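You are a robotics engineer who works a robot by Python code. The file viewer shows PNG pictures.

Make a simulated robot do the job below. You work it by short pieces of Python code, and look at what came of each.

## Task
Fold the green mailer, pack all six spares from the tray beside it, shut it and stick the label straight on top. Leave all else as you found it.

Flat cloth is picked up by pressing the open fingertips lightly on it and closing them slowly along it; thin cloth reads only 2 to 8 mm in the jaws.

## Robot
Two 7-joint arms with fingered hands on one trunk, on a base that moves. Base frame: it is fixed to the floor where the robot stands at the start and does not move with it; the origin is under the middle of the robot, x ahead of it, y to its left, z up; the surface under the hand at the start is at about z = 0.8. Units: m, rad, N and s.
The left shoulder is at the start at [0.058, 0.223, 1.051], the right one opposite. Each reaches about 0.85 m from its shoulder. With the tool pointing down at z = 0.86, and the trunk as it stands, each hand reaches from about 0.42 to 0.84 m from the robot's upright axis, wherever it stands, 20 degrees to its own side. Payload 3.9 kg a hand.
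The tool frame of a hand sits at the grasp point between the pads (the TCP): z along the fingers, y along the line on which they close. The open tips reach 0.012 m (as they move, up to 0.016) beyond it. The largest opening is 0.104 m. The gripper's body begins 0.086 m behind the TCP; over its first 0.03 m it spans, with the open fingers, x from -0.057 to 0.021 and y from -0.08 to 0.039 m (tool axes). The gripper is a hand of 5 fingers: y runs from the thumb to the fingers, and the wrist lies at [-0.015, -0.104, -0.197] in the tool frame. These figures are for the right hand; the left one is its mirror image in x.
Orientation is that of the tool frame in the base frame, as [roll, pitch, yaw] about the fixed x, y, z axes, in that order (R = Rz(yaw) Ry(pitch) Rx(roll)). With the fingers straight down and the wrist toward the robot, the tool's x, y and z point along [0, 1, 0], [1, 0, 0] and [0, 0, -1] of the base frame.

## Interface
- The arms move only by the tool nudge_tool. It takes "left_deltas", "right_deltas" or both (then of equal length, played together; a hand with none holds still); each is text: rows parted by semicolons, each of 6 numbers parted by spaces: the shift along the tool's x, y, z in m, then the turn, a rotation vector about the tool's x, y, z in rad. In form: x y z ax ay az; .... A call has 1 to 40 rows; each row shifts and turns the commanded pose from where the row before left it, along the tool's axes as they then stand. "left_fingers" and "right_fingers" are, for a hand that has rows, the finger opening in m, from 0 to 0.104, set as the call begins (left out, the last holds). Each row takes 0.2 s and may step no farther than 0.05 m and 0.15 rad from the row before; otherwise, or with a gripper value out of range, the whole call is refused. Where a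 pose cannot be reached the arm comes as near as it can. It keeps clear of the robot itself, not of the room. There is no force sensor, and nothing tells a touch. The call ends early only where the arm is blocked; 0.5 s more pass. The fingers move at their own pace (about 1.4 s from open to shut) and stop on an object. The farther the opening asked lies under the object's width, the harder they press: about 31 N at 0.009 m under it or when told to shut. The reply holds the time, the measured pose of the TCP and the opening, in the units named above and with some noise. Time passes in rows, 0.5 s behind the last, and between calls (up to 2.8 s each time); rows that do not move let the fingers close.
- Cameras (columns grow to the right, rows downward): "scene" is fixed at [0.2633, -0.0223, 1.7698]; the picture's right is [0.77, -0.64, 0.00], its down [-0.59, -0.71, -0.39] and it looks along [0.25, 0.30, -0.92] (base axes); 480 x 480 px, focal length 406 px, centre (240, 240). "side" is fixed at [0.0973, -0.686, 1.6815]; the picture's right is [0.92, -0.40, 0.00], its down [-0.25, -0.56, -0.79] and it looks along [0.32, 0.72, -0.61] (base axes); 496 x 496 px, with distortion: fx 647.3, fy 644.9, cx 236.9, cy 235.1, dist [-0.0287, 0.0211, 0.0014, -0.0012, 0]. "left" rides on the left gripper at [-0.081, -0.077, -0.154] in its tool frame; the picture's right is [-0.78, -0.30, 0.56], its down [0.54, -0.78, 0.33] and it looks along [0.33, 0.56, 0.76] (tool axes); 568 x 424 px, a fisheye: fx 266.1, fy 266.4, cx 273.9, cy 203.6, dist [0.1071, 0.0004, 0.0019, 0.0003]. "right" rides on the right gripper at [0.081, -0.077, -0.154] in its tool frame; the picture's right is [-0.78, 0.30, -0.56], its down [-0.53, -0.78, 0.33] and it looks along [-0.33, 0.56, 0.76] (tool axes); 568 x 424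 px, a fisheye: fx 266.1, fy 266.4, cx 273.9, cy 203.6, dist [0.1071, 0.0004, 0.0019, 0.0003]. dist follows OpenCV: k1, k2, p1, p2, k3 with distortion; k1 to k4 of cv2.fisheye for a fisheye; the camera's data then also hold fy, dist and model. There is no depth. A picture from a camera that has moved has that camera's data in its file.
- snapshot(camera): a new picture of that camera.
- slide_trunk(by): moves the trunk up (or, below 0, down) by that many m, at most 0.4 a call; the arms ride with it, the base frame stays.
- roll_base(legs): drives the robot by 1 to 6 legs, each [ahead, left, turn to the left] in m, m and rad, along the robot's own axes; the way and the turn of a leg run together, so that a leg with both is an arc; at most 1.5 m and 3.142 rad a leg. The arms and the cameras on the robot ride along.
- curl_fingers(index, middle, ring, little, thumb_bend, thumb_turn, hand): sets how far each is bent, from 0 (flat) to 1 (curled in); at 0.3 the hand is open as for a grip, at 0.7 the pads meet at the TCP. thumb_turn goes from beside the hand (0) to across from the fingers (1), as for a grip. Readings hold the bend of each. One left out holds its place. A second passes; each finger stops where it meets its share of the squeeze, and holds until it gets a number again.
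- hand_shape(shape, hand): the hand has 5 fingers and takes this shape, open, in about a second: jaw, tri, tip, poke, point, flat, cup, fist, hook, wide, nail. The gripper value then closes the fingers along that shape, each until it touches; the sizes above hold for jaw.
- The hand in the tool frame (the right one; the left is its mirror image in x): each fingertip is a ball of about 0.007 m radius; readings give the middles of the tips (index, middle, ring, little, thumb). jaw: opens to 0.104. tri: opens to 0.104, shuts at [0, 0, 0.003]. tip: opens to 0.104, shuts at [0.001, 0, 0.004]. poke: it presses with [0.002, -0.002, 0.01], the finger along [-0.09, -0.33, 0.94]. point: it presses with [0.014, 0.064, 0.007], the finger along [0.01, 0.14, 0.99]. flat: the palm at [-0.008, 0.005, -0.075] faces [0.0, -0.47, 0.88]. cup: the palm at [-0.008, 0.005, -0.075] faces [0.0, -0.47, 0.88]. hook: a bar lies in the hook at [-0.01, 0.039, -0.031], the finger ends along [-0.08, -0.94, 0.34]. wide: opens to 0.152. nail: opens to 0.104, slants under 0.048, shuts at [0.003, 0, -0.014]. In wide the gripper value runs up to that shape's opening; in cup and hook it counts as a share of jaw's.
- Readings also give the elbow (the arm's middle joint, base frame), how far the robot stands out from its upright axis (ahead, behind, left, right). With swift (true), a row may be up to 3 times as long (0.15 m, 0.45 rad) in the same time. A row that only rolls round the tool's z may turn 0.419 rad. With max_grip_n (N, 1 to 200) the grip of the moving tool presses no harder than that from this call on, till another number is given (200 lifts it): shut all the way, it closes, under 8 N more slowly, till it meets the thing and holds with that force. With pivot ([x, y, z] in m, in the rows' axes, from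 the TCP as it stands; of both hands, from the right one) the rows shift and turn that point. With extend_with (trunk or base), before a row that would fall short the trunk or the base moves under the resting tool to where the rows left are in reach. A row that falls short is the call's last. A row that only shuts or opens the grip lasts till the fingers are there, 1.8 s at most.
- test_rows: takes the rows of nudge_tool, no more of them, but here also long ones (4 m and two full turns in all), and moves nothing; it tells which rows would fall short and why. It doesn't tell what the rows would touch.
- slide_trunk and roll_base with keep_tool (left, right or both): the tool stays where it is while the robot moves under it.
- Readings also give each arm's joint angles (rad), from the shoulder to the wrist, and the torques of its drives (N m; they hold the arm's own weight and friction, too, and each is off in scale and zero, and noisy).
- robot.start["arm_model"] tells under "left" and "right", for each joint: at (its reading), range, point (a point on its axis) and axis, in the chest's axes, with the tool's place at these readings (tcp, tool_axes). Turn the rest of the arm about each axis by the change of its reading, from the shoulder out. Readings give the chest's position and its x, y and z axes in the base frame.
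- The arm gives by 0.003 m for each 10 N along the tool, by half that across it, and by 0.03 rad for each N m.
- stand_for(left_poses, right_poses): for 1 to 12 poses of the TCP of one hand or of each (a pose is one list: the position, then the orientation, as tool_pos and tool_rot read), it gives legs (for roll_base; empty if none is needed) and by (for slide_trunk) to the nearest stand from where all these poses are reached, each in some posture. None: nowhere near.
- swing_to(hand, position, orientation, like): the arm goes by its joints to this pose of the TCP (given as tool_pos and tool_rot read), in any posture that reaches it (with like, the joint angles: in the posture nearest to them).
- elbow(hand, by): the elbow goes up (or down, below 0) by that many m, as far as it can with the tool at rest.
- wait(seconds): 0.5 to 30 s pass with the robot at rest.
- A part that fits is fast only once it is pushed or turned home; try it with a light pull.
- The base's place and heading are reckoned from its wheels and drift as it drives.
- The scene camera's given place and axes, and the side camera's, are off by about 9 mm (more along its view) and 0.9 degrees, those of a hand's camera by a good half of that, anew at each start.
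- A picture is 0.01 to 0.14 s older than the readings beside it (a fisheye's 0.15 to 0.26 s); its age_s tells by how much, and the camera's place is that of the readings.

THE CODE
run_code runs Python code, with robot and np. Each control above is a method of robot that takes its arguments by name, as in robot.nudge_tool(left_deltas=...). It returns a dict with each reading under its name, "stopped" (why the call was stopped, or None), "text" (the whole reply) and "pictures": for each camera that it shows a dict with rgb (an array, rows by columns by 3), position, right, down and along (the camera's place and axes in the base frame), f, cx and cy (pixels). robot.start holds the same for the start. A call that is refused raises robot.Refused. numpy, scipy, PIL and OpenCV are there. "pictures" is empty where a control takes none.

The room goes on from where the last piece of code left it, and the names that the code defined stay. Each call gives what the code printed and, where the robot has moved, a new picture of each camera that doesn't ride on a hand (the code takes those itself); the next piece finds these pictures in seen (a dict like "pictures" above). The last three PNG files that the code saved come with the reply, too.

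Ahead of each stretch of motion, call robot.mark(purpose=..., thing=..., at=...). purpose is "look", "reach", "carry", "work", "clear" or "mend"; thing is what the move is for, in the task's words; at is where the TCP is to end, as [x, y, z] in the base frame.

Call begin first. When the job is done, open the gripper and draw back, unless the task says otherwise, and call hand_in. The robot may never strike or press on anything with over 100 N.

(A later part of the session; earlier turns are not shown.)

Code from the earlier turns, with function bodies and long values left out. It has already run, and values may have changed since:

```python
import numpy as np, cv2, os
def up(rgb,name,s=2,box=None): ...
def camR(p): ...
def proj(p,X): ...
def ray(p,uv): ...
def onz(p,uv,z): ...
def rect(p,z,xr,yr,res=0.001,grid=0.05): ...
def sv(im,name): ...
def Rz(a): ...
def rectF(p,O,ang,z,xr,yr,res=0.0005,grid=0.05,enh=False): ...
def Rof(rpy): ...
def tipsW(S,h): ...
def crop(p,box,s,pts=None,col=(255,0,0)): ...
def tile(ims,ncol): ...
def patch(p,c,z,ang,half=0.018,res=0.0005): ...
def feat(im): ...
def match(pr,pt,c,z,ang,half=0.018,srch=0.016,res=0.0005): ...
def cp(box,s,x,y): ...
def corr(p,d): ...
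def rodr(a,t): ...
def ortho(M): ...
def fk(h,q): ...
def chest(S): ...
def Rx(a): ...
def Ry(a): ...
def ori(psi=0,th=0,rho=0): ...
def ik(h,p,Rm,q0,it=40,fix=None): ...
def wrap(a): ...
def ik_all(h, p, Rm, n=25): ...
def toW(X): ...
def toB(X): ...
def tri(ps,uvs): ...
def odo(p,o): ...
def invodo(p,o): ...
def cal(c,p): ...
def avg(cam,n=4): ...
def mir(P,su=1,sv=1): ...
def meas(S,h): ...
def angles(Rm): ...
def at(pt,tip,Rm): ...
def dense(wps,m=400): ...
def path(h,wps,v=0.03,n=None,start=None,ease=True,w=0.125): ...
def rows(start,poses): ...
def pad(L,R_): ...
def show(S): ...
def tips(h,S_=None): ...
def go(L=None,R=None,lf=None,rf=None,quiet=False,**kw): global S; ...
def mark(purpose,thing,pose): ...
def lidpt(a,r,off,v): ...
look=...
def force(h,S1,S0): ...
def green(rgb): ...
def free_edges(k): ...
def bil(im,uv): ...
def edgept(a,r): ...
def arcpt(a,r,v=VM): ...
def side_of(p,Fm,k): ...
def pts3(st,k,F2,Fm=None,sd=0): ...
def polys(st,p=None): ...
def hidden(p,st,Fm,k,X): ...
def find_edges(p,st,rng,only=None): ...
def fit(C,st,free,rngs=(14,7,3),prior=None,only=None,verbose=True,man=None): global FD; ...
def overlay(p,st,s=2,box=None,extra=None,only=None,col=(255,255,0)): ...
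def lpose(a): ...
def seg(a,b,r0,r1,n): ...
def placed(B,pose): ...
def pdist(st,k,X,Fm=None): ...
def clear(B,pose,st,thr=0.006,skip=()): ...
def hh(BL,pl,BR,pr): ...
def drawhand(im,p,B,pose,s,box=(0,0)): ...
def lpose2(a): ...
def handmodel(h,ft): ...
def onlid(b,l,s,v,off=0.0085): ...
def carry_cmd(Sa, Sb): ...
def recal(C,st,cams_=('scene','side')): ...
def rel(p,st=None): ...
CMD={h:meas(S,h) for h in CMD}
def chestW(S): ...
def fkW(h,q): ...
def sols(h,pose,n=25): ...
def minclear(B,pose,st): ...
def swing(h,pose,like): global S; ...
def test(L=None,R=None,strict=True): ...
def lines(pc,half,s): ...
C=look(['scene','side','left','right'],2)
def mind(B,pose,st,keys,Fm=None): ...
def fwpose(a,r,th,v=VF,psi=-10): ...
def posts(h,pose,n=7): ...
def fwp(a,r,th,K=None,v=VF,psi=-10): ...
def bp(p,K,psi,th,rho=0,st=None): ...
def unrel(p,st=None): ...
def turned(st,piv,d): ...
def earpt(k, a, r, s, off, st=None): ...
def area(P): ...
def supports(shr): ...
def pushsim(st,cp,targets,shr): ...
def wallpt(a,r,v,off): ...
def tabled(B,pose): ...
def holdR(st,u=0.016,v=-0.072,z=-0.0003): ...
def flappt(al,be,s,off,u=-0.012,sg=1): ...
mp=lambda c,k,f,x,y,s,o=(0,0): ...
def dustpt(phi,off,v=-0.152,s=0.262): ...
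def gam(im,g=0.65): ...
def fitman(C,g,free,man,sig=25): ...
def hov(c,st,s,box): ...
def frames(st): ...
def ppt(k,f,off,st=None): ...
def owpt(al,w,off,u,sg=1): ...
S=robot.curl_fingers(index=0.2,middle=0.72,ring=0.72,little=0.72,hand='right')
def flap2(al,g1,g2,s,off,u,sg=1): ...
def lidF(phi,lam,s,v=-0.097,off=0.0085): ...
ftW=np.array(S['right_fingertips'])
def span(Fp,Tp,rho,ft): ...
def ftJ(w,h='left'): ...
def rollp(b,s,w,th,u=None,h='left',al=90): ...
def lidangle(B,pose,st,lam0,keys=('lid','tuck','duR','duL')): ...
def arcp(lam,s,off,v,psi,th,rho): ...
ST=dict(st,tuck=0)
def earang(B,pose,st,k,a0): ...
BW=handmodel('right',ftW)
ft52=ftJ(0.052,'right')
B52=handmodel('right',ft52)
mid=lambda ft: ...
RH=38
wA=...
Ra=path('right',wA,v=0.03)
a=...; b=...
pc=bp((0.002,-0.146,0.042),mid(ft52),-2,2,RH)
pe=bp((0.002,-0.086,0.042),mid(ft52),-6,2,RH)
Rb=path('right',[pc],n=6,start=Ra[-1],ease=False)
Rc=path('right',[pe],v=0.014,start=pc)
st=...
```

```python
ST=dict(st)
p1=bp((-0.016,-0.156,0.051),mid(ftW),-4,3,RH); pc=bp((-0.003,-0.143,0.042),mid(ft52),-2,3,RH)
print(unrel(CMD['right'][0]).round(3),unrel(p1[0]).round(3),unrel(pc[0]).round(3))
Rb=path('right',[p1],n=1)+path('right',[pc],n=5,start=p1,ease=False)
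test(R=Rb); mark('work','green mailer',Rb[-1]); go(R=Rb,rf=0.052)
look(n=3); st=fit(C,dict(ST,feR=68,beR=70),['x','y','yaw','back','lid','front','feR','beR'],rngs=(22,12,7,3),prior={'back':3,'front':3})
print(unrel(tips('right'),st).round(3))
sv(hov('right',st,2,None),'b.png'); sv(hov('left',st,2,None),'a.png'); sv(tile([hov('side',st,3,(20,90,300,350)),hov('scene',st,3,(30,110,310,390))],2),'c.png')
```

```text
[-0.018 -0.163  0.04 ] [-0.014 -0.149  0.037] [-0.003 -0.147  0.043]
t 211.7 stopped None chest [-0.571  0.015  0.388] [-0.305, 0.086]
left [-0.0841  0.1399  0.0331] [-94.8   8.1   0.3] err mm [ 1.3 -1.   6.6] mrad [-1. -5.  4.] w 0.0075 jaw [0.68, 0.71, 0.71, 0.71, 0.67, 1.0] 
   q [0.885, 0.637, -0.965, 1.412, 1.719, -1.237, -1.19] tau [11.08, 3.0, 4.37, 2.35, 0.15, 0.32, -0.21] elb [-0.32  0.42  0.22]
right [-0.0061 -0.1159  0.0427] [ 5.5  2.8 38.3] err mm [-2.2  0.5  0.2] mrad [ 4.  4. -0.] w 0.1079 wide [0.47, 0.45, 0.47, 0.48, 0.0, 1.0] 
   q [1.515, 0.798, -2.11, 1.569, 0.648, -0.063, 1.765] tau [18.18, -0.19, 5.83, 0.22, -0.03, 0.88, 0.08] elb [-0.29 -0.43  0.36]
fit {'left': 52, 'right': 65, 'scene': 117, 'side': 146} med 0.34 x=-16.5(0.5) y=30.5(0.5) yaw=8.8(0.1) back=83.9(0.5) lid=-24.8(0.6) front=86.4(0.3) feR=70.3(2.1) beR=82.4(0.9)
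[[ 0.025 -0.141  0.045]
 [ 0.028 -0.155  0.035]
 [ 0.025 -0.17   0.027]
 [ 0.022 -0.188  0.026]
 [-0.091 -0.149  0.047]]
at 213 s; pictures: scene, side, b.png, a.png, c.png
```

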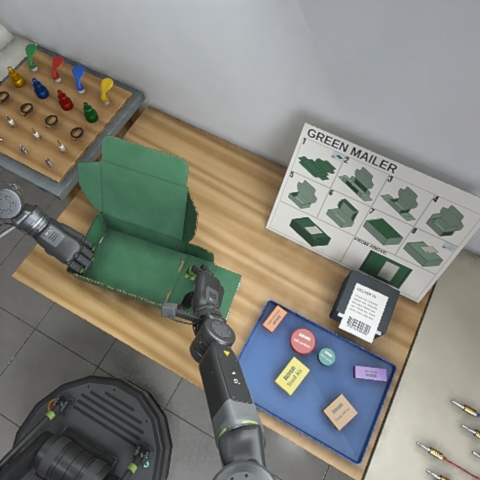

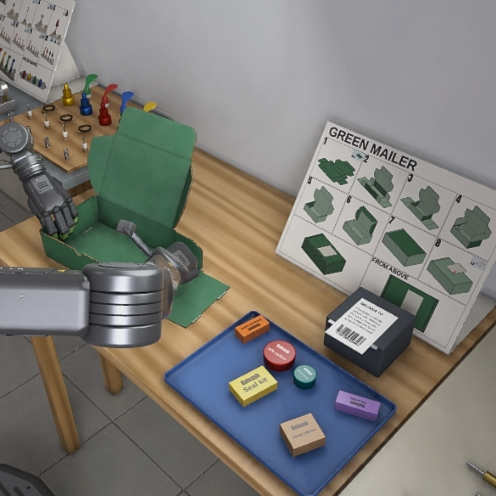

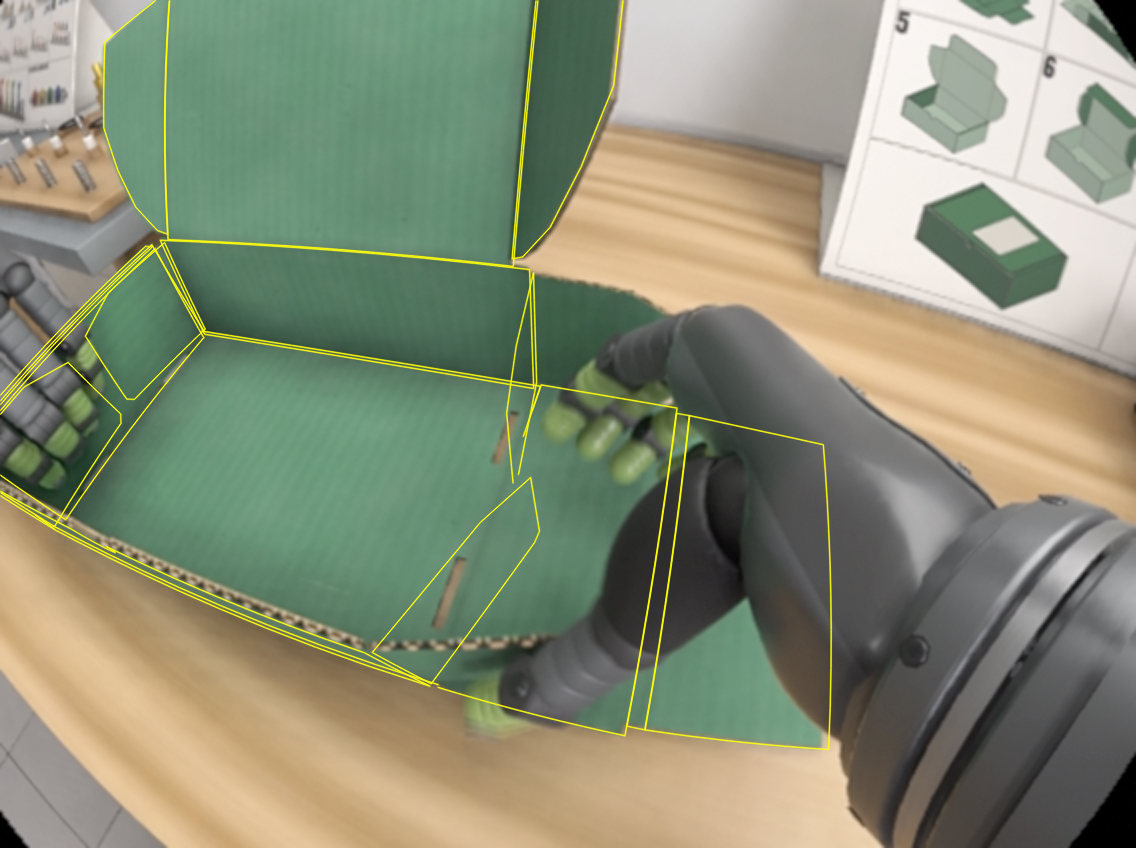

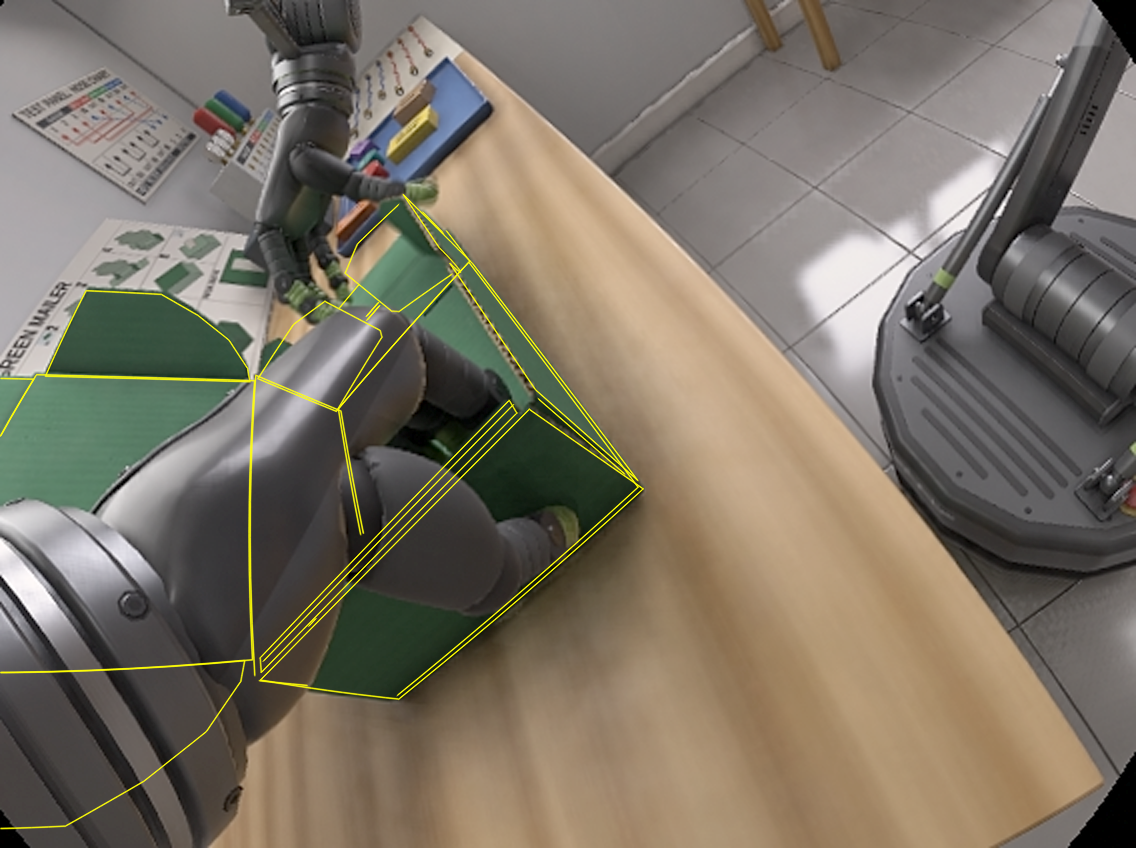

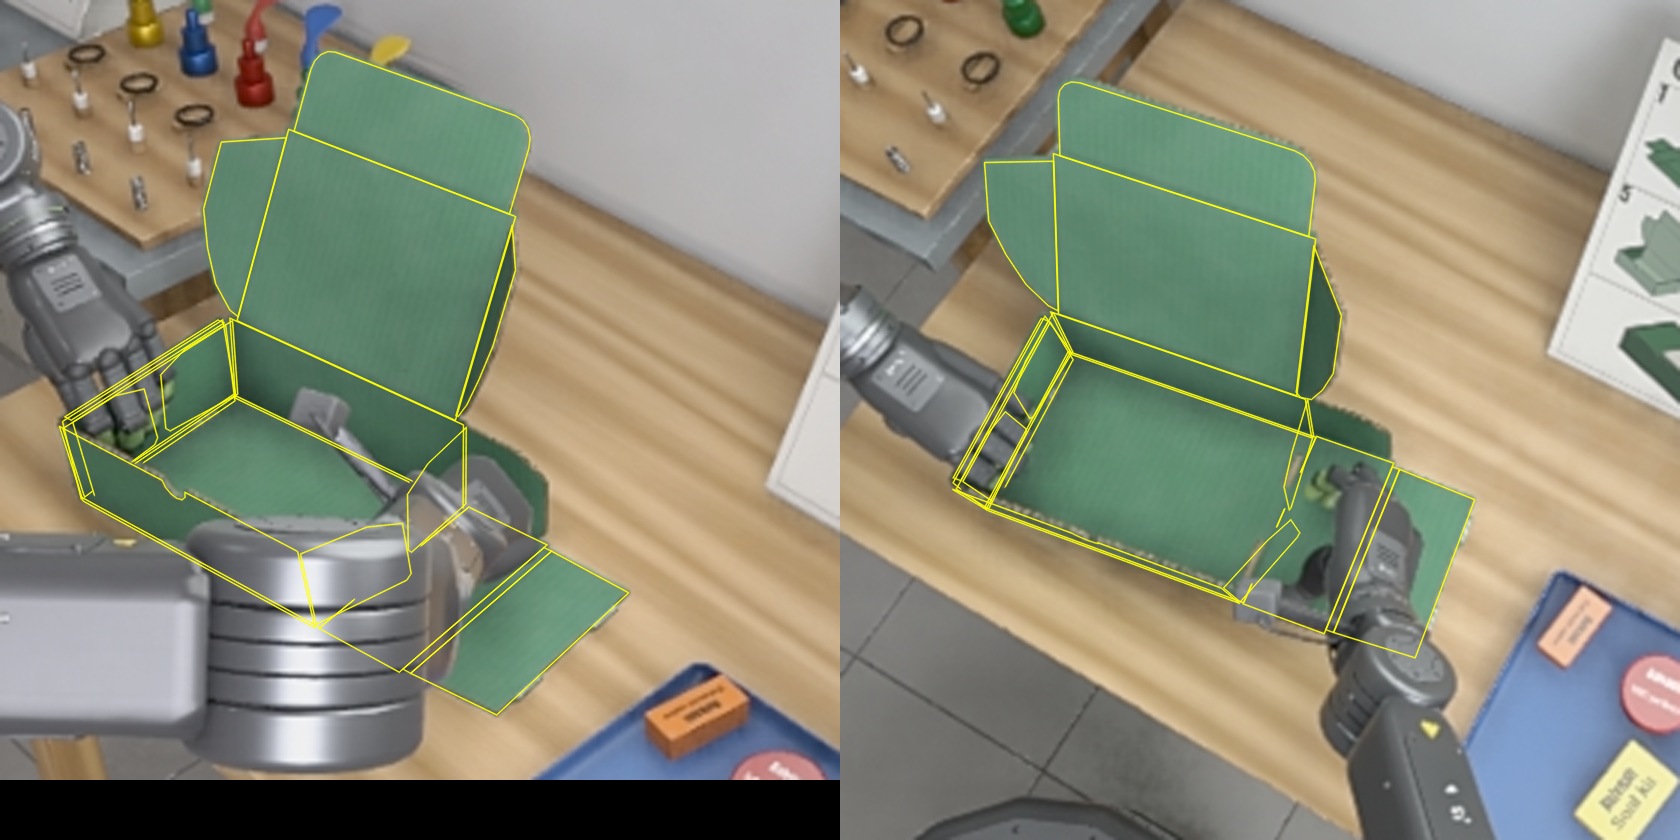

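```python
ST=dict(st,feR=15,beR=0)
pl0=meas(S,'left'); pl1=bp((-0.004,0.1155,0.040),(0,0,0.003),-90,10)
La=[(pl0[0]+[0,0,0.0005],CMD['left'][1])]*2+path('left',[pl1],v=0.014,start=(pl0[0]+[0,0,0.001],CMD['left'][1]))
pr=(CMD['right'][0]+Rz(np.radians(ST['yaw']))@[-0.012,-0.004,0.0],CMD['right'][1])
Ra=path('right',[pr],n=2)
B30=handmodel('left',ftJ(0.032)); print([clear(B30,p,ST,0.003) for p in La[2:]])
test(L=La,R=Ra); mark('reach','green mailer',La[-1]); go(L=La,R=Ra,lf=0.032)
look(n=5); st=fit(C,dict(ST,feR=8),['x','y','yaw','back','lid','front','feR','beR'],rngs=(14,7,3),prior={'back':3,'front':3})
print(unrel(tips('right'),st).round(3),unrel(tips('left'),st).round(3))
sv(hov('right',st,2,None),'b.png'); sv(tile([gam(crop(C['right'],(0,110,150,290),6),0.55),gam(crop(C['left'],(150,130,370,380),4),0.55)],2),'a.png'); sv(tile([gam(crop(C['side'],(20,170,140,290),8)),gam(crop(C['scene'],(50,200,170,320),8))],2),'c.png')
```

```text
[[], [], [], [], [], []]
t 216.8 stopped None chest [-0.569  0.016  0.392] [-0.305, 0.086]
left [-0.0386  0.1455  0.0443] [-81.4  10.1   0.1] err mm [-0.4  1.   1.3] mrad [-2. -2. -2.] w 0.0298 jaw [0.58, 0.6, 0.62, 0.63, 0.59, 1.0] 
   q [0.901, 0.628, -0.935, 1.351, 1.688, -1.119, -1.052] tau [14.46, 3.83, 6.71, 3.99, 0.81, 0.31, 0.05] elb [-0.32  0.42  0.22]
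right [-0.0167 -0.1216  0.0422] [ 5.5  2.7 38. ] err mm [-1.5  0.6 -0.3] mrad [ 0.  5. -1.] w 0.0508 wide [0.5, 0.5, 0.5, 0.5, 0.51, 1.0] 
   q [1.489, 0.84, -2.08, 1.611, 0.627, -0.082, 1.751] tau [16.92, 0.1, 5.9, 0.32, -0.12, 0.68, -0.02] elb [-0.3  -0.43  0.35]
fit {'left': 18, 'right': 18, 'scene': 37, 'side': 30} med 0.32 x=3.0(3.0) y=41.9(0.8) yaw=10.3(0.2) back=79.4(2.5) lid=-25.4(2.9) front=85.5(3.0) feR=8.0(25.0) beR=17.9(2.6)
[[-0.016 -0.154  0.044]
 [-0.017 -0.167  0.034]
 [-0.016 -0.182  0.027]
 [-0.015 -0.202  0.027]
 [-0.083 -0.153  0.038]] [[-0.029  0.087  0.045]
 [-0.011  0.089  0.044]
 [ 0.004  0.091  0.047]
 [ 0.019  0.092  0.059]
 [-0.021  0.13   0.038]]
at 217 s; pictures: scene, side, b.png, a.png, c.png
```

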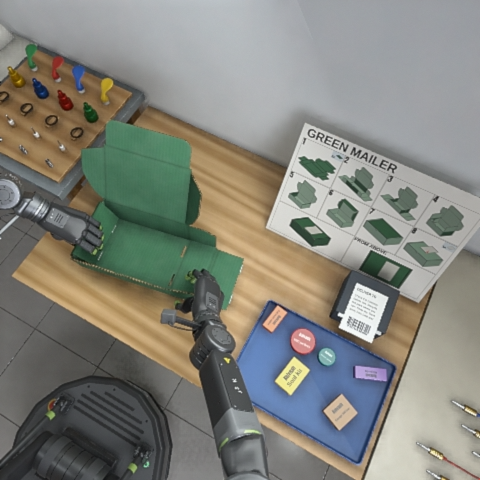

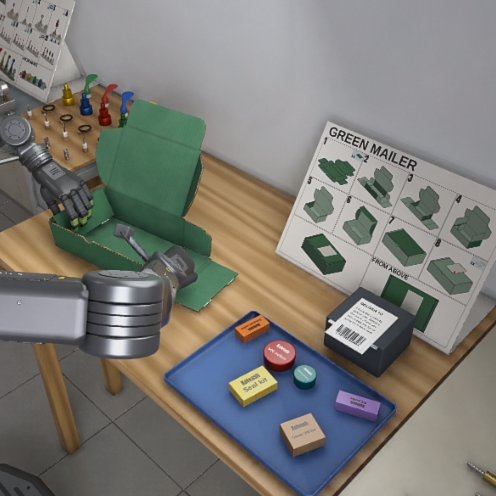

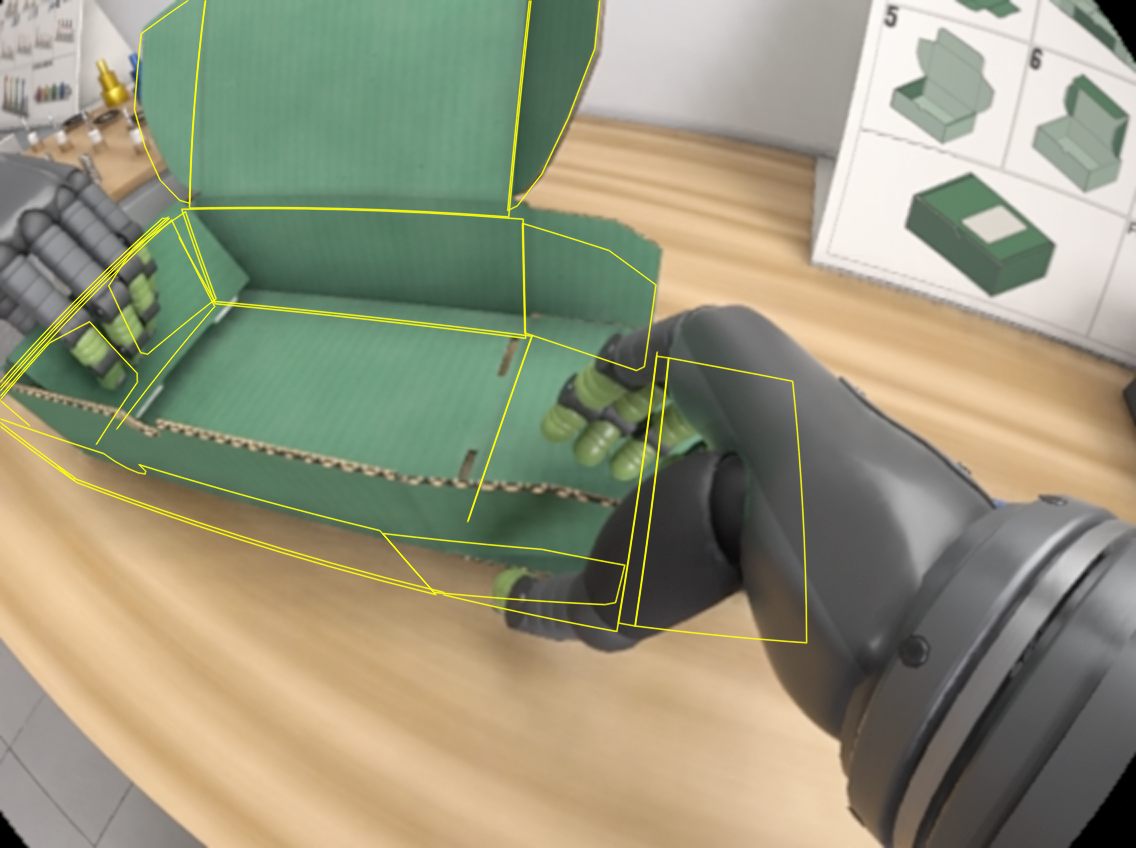

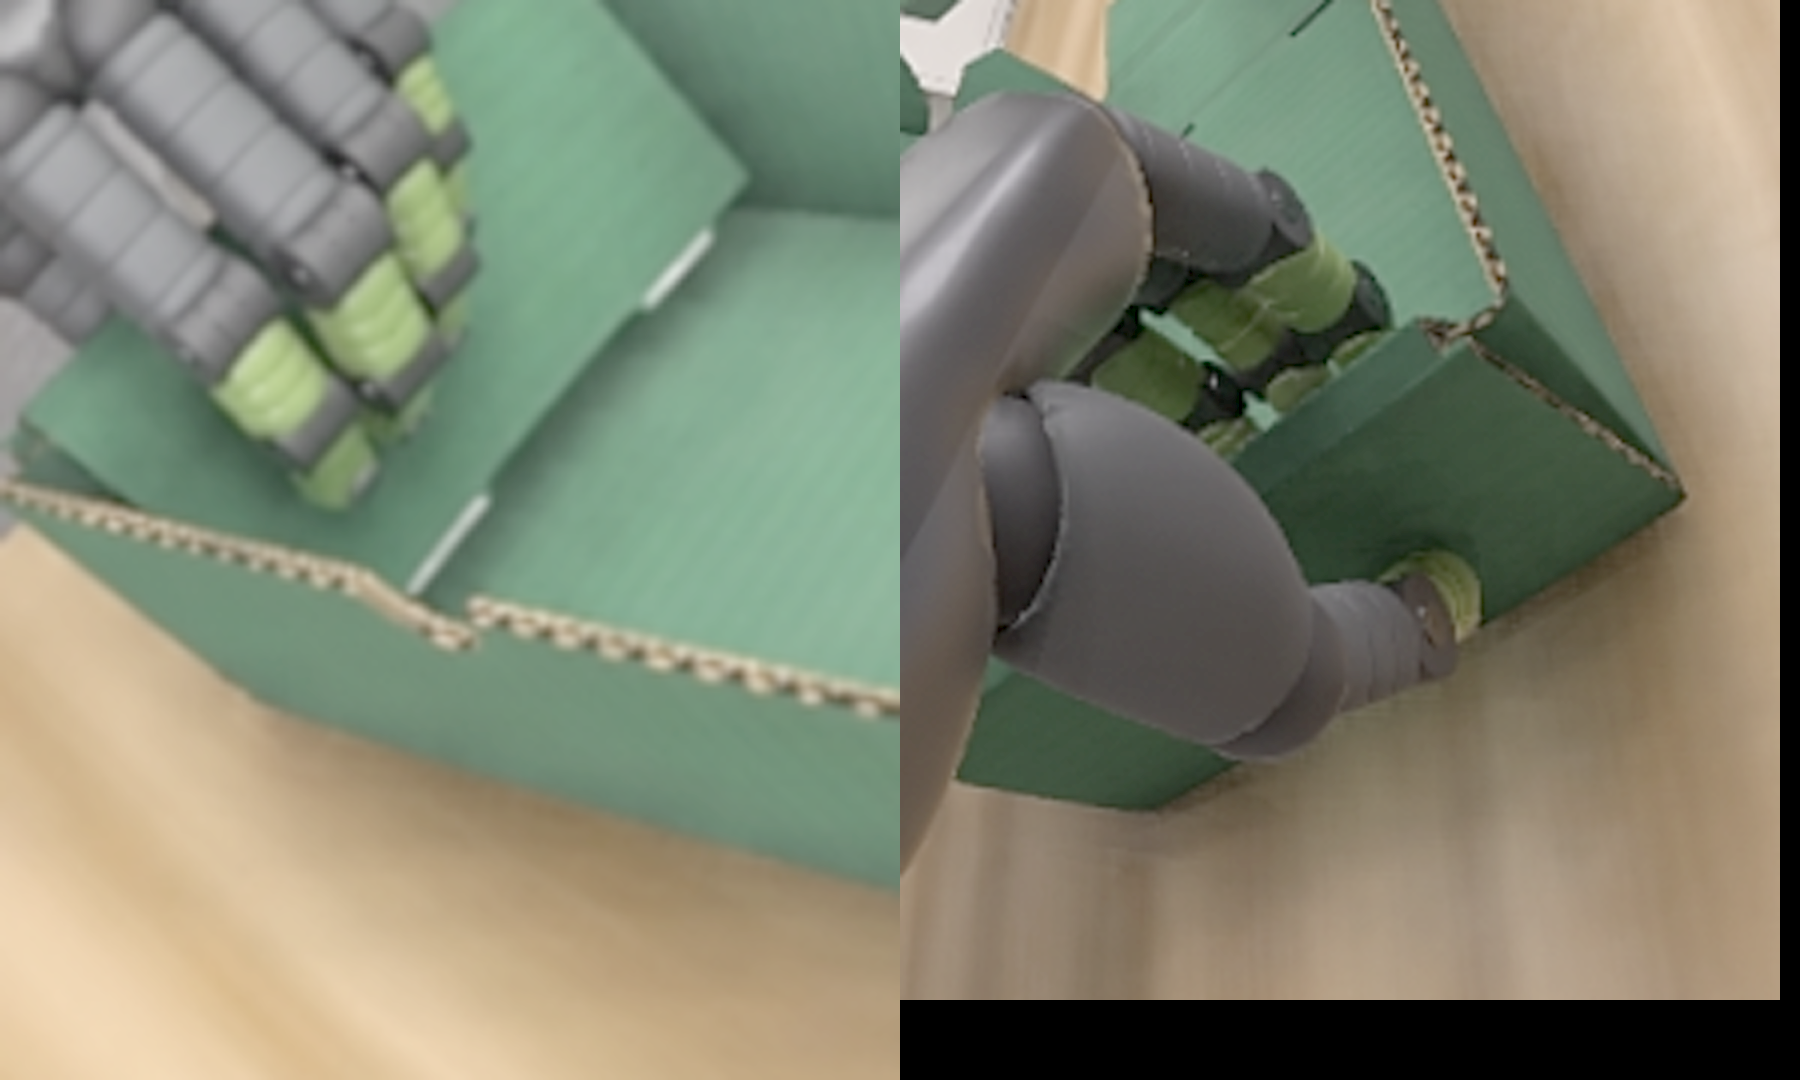

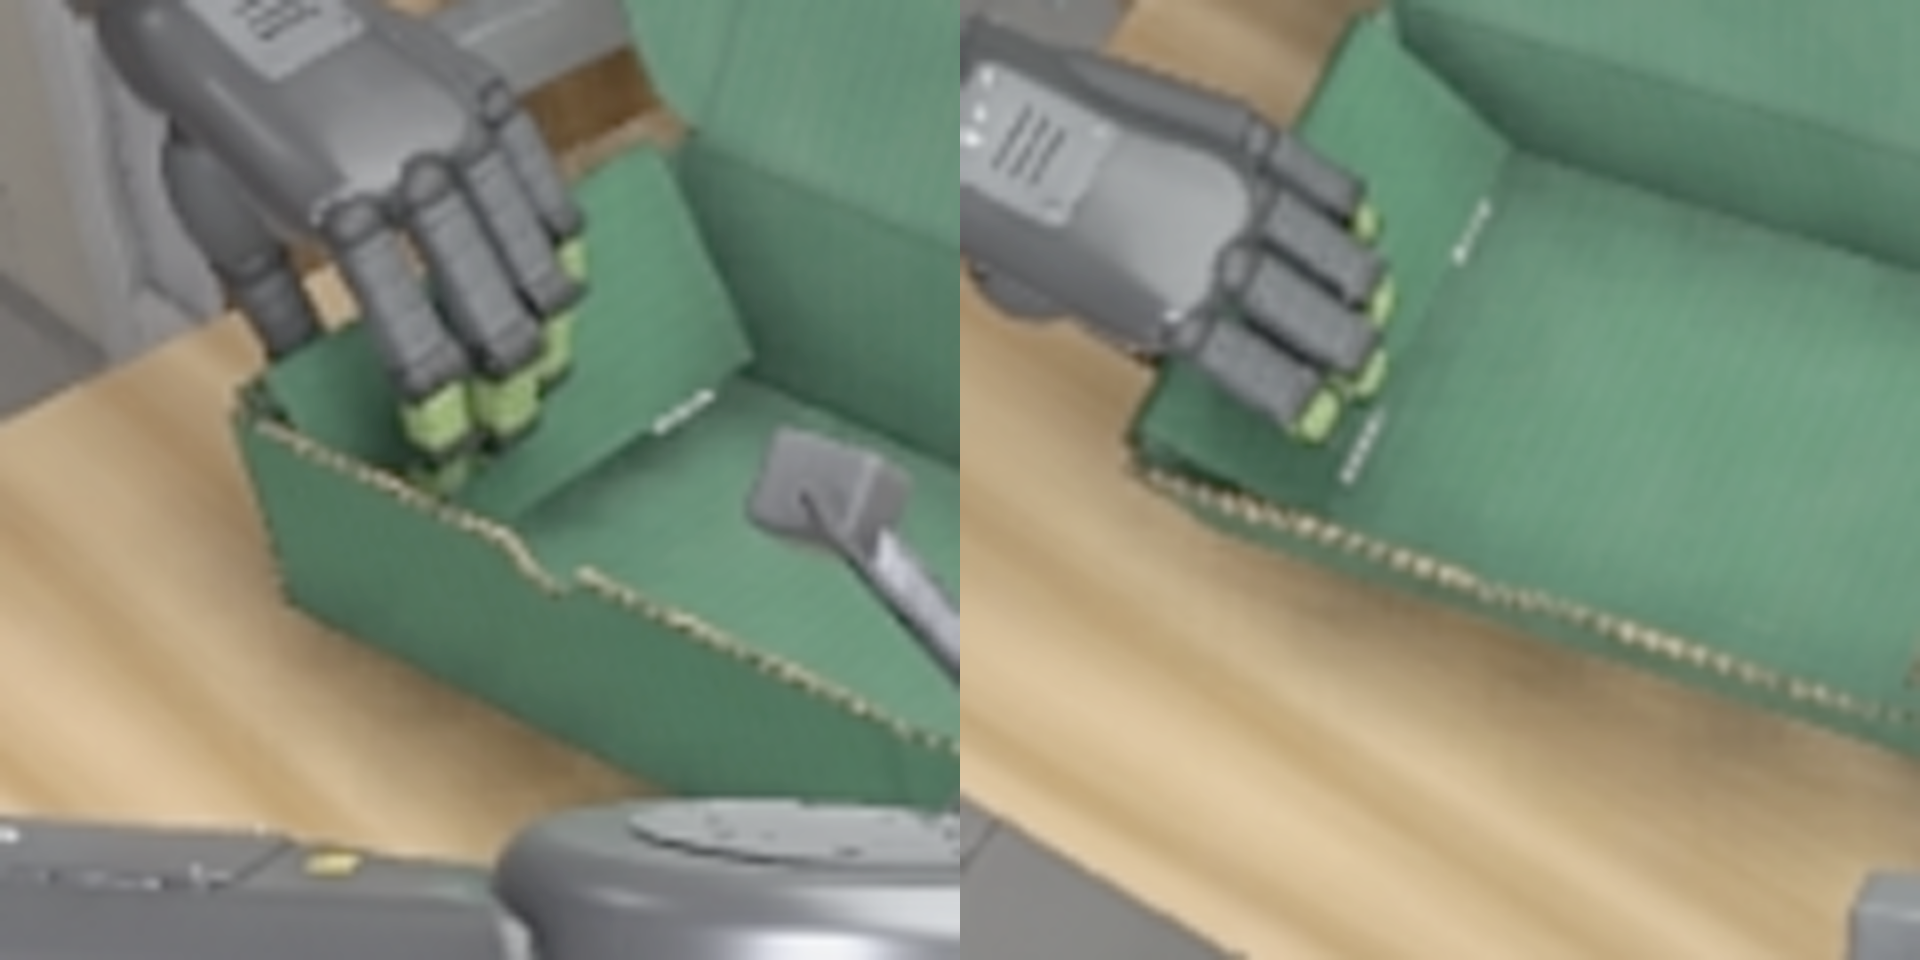

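```python
man=[mp('right','beR',(0.131,-0.188),661,250,2),mp('right','back',(0.1478,-0.115),524,207,2),mp('right','back',(0.0765,-0.115),528,315,2),mp('right','inL',(0.0705,0.266),249,279,2),
     mp('scene','inR',(0.0705,-0.266),243,259,1),mp('side','inR',(0.0705,-0.266),238,274,1),mp('side','inR',(-0.0705,-0.266),199,310,1),mp('left','base',(-0.0765,0.1185),1686-900,495,4,(150,130)),mp('left','base',(0.0765,0.1185),1158-900,810,4,(150,130))]
g=fitman(C,dict(ST,x=0.015,y=0.04,yaw=10,front=80,back=78,inL=65,topL=85,feR=3,beR=0),['x','y','yaw','back','inL'],man)
st=fit(C,g,['x','y','yaw','back','lid','front','feR','beR','outL','inL'],rngs=(20,12,7,3))
print(unrel(tips('right'),st).round(3),unrel(tips('left'),st).round(3))
sv(hov('right',st,2,None),'b.png'); sv(hov('left',st,2,None),'a.png'); sv(tile([hov('side',st,3,(20,90,300,350)),hov('scene',st,3,(30,110,310,390))],2),'c.png')
```

```text
[1.  0.8 0.6 3.6 1.4 1.5 2.3 2.4 1. ] {'x': 0.019, 'y': 0.046, 'yaw': 11.484, 'back': 87.664, 'inL': 67.698}
fit {'left': 101, 'right': 91, 'scene': 145, 'side': 152} med 0.37 x=18.6(0.5) y=44.7(0.5) yaw=10.7(0.1) back=81.2(0.4) lid=-24.1(0.6) front=86.1(0.3) feR=9.3(1.1) beR=-0.9(0.6) outL=106.6(1.2) inL=36.8(9.6)
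[[-0.033 -0.153  0.044]
 [-0.033 -0.167  0.034]
 [-0.033 -0.182  0.027]
 [-0.032 -0.202  0.027]
 [-0.099 -0.152  0.038]] [[-0.044  0.087  0.045]
 [-0.027  0.089  0.044]
 [-0.011  0.091  0.047]
 [ 0.004  0.092  0.059]
 [-0.036  0.13   0.038]]
at 217 s; pictures: b.png, a.png, c.png
```

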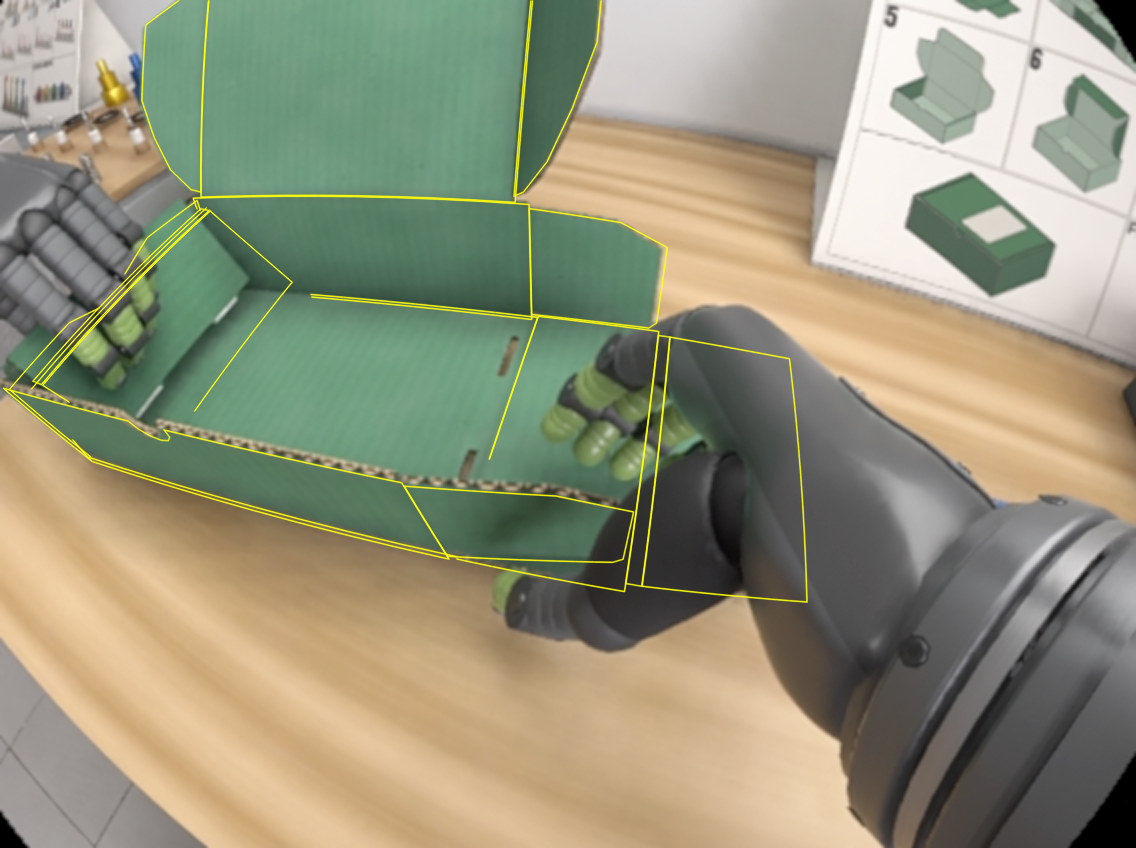

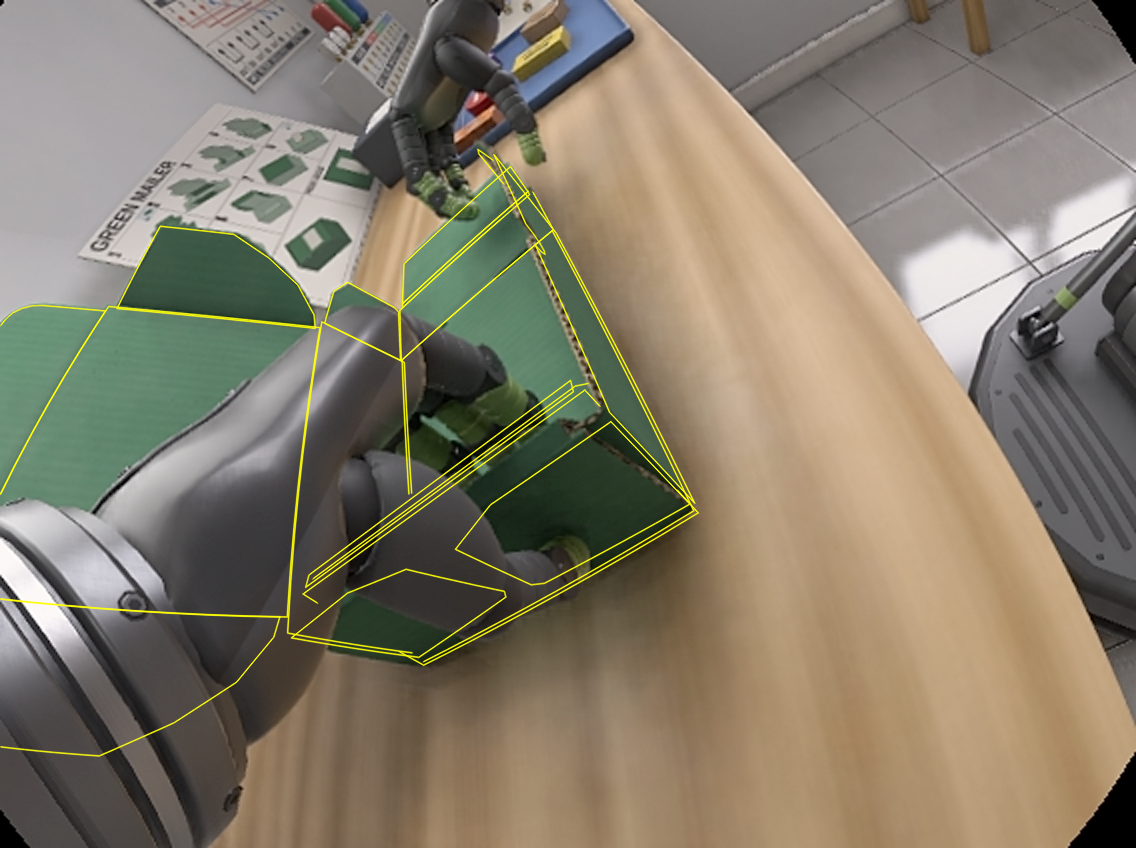

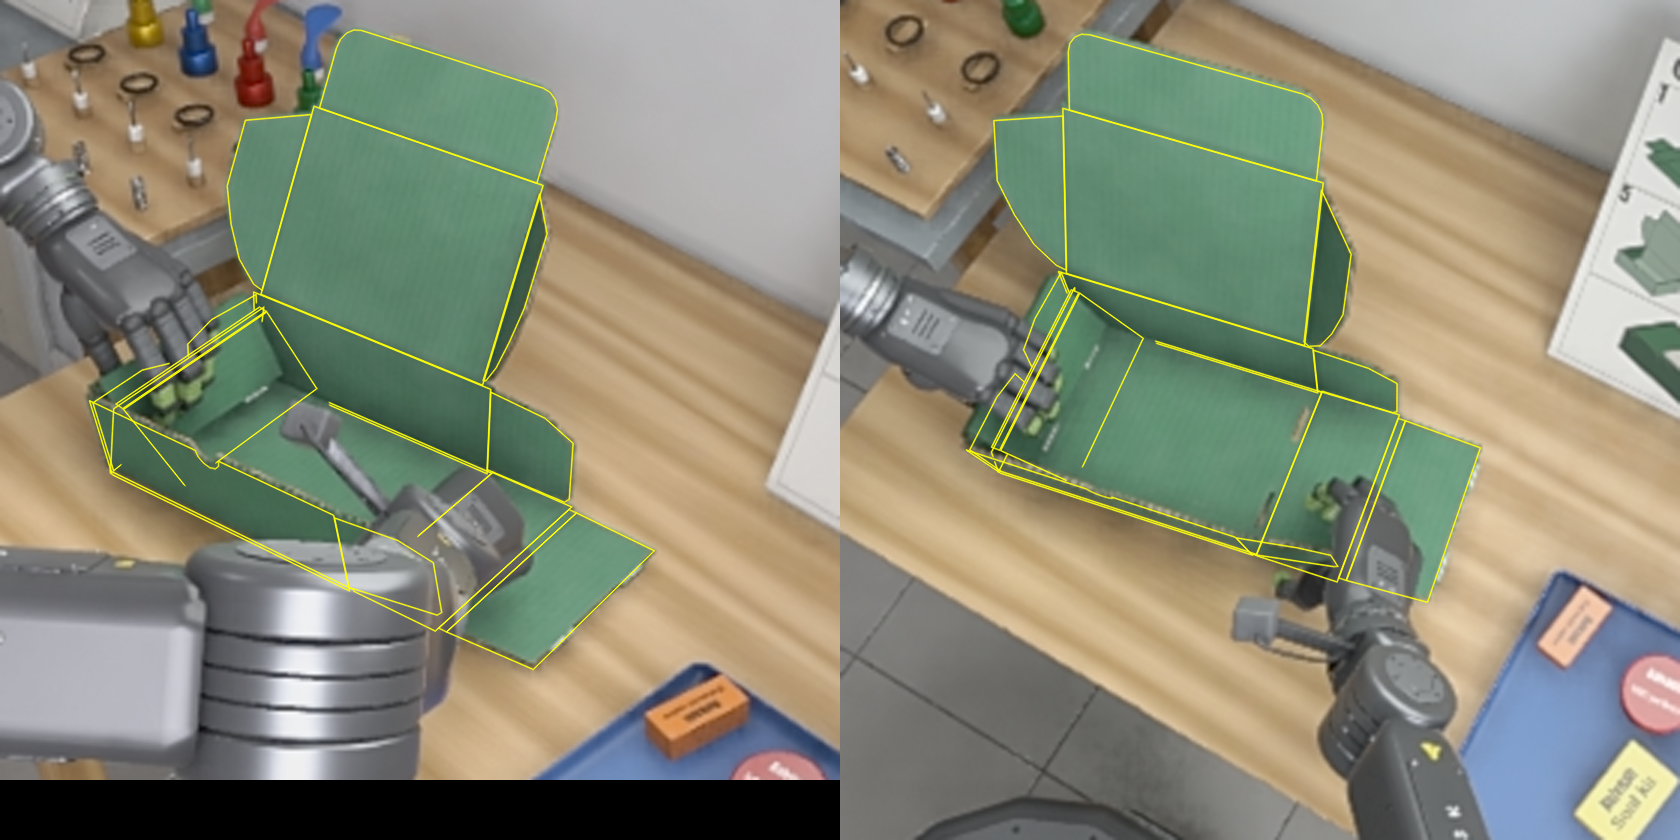

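```python
ST=dict(st,outL=90,topL=90,inL=90)
p1=bp((-0.036,0.1150,0.040),(0,0,0.003),-90,12); p2=bp((-0.036,0.1155,0.030),(0,0,0.003),-90,10)
La=path('left',[p1],n=2)+[p1]*2+path('left',[p2],n=3,start=p1)
test(L=La); mark('mend','green mailer',La[-1]); go(L=La,lf=0.0,max_grip_n=25)
look(n=4); st=fit(C,dict(ST,back=83.5),['x','y','yaw','back','lid','front','feR','beR'],rngs=(12,7,3),prior={'back':3,'front':3})
print(unrel(tips('right'),st).round(3),unrel(tips('left'),st).round(3))
sv(hov('right',st,2,None),'b.png'); sv(tile([gam(crop(C['right'],(0,90,150,270),6),0.55),gam(crop(C['left'],(150,130,370,380),4),0.55)],2),'a.png'); sv(tile([gam(crop(C['side'],(30,160,150,280),8)),gam(crop(C['scene'],(50,180,170,300),8))],2),'c.png')
```

```text
t 218.5 stopped None chest [-0.57   0.016  0.392] [-0.305, 0.086]
left [-0.0387  0.1524  0.0354] [-79.4  10.2   0.1] err mm [-0.4  0.3  2.4] mrad [-4. -2. -1.] w 0.0185 jaw [0.65, 0.65, 0.66, 0.66, 0.65, 1.0] 
   q [0.876, 0.642, -0.927, 1.351, 1.681, -1.091, -1.051] tau [13.02, 4.76, 6.15, 3.31, 0.45, 0.31, 0.0] elb [-0.32  0.43  0.22]
right [-0.0169 -0.1218  0.0422] [ 5.5  2.7 38. ] err mm [-1.7  0.5 -0.3] mrad [ 0.  5. -1.] w 0.0508 wide [0.5, 0.5, 0.5, 0.5, 0.51, 1.0] 
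   q [1.489, 0.84, -2.08, 1.609, 0.627, -0.082, 1.751] tau [17.1, -0.04, 5.82, 0.22, -0.12, 0.75, 0.01] elb [-0.3  -0.43  0.35]
fit {'left': 81, 'right': 114, 'scene': 146, 'side': 150} med 0.37 x=29.6(0.5) y=50.3(0.5) yaw=15.7(0.1) back=83.0(0.5) lid=-22.9(0.6) front=83.8(0.3) feR=1.1(0.8) beR=-0.6(0.7)
[[-0.058 -0.152  0.044]
 [-0.06  -0.166  0.034]
 [-0.061 -0.181  0.027]
 [-0.062 -0.2    0.027]
 [-0.125 -0.145  0.038]] [[-0.046  0.101  0.035]
 [-0.028  0.101  0.036]
 [-0.012  0.101  0.04 ]
 [ 0.004  0.101  0.05 ]
 [-0.037  0.126  0.032]]
at 219 s; pictures: scene, side, b.png, a.png, c.png
```

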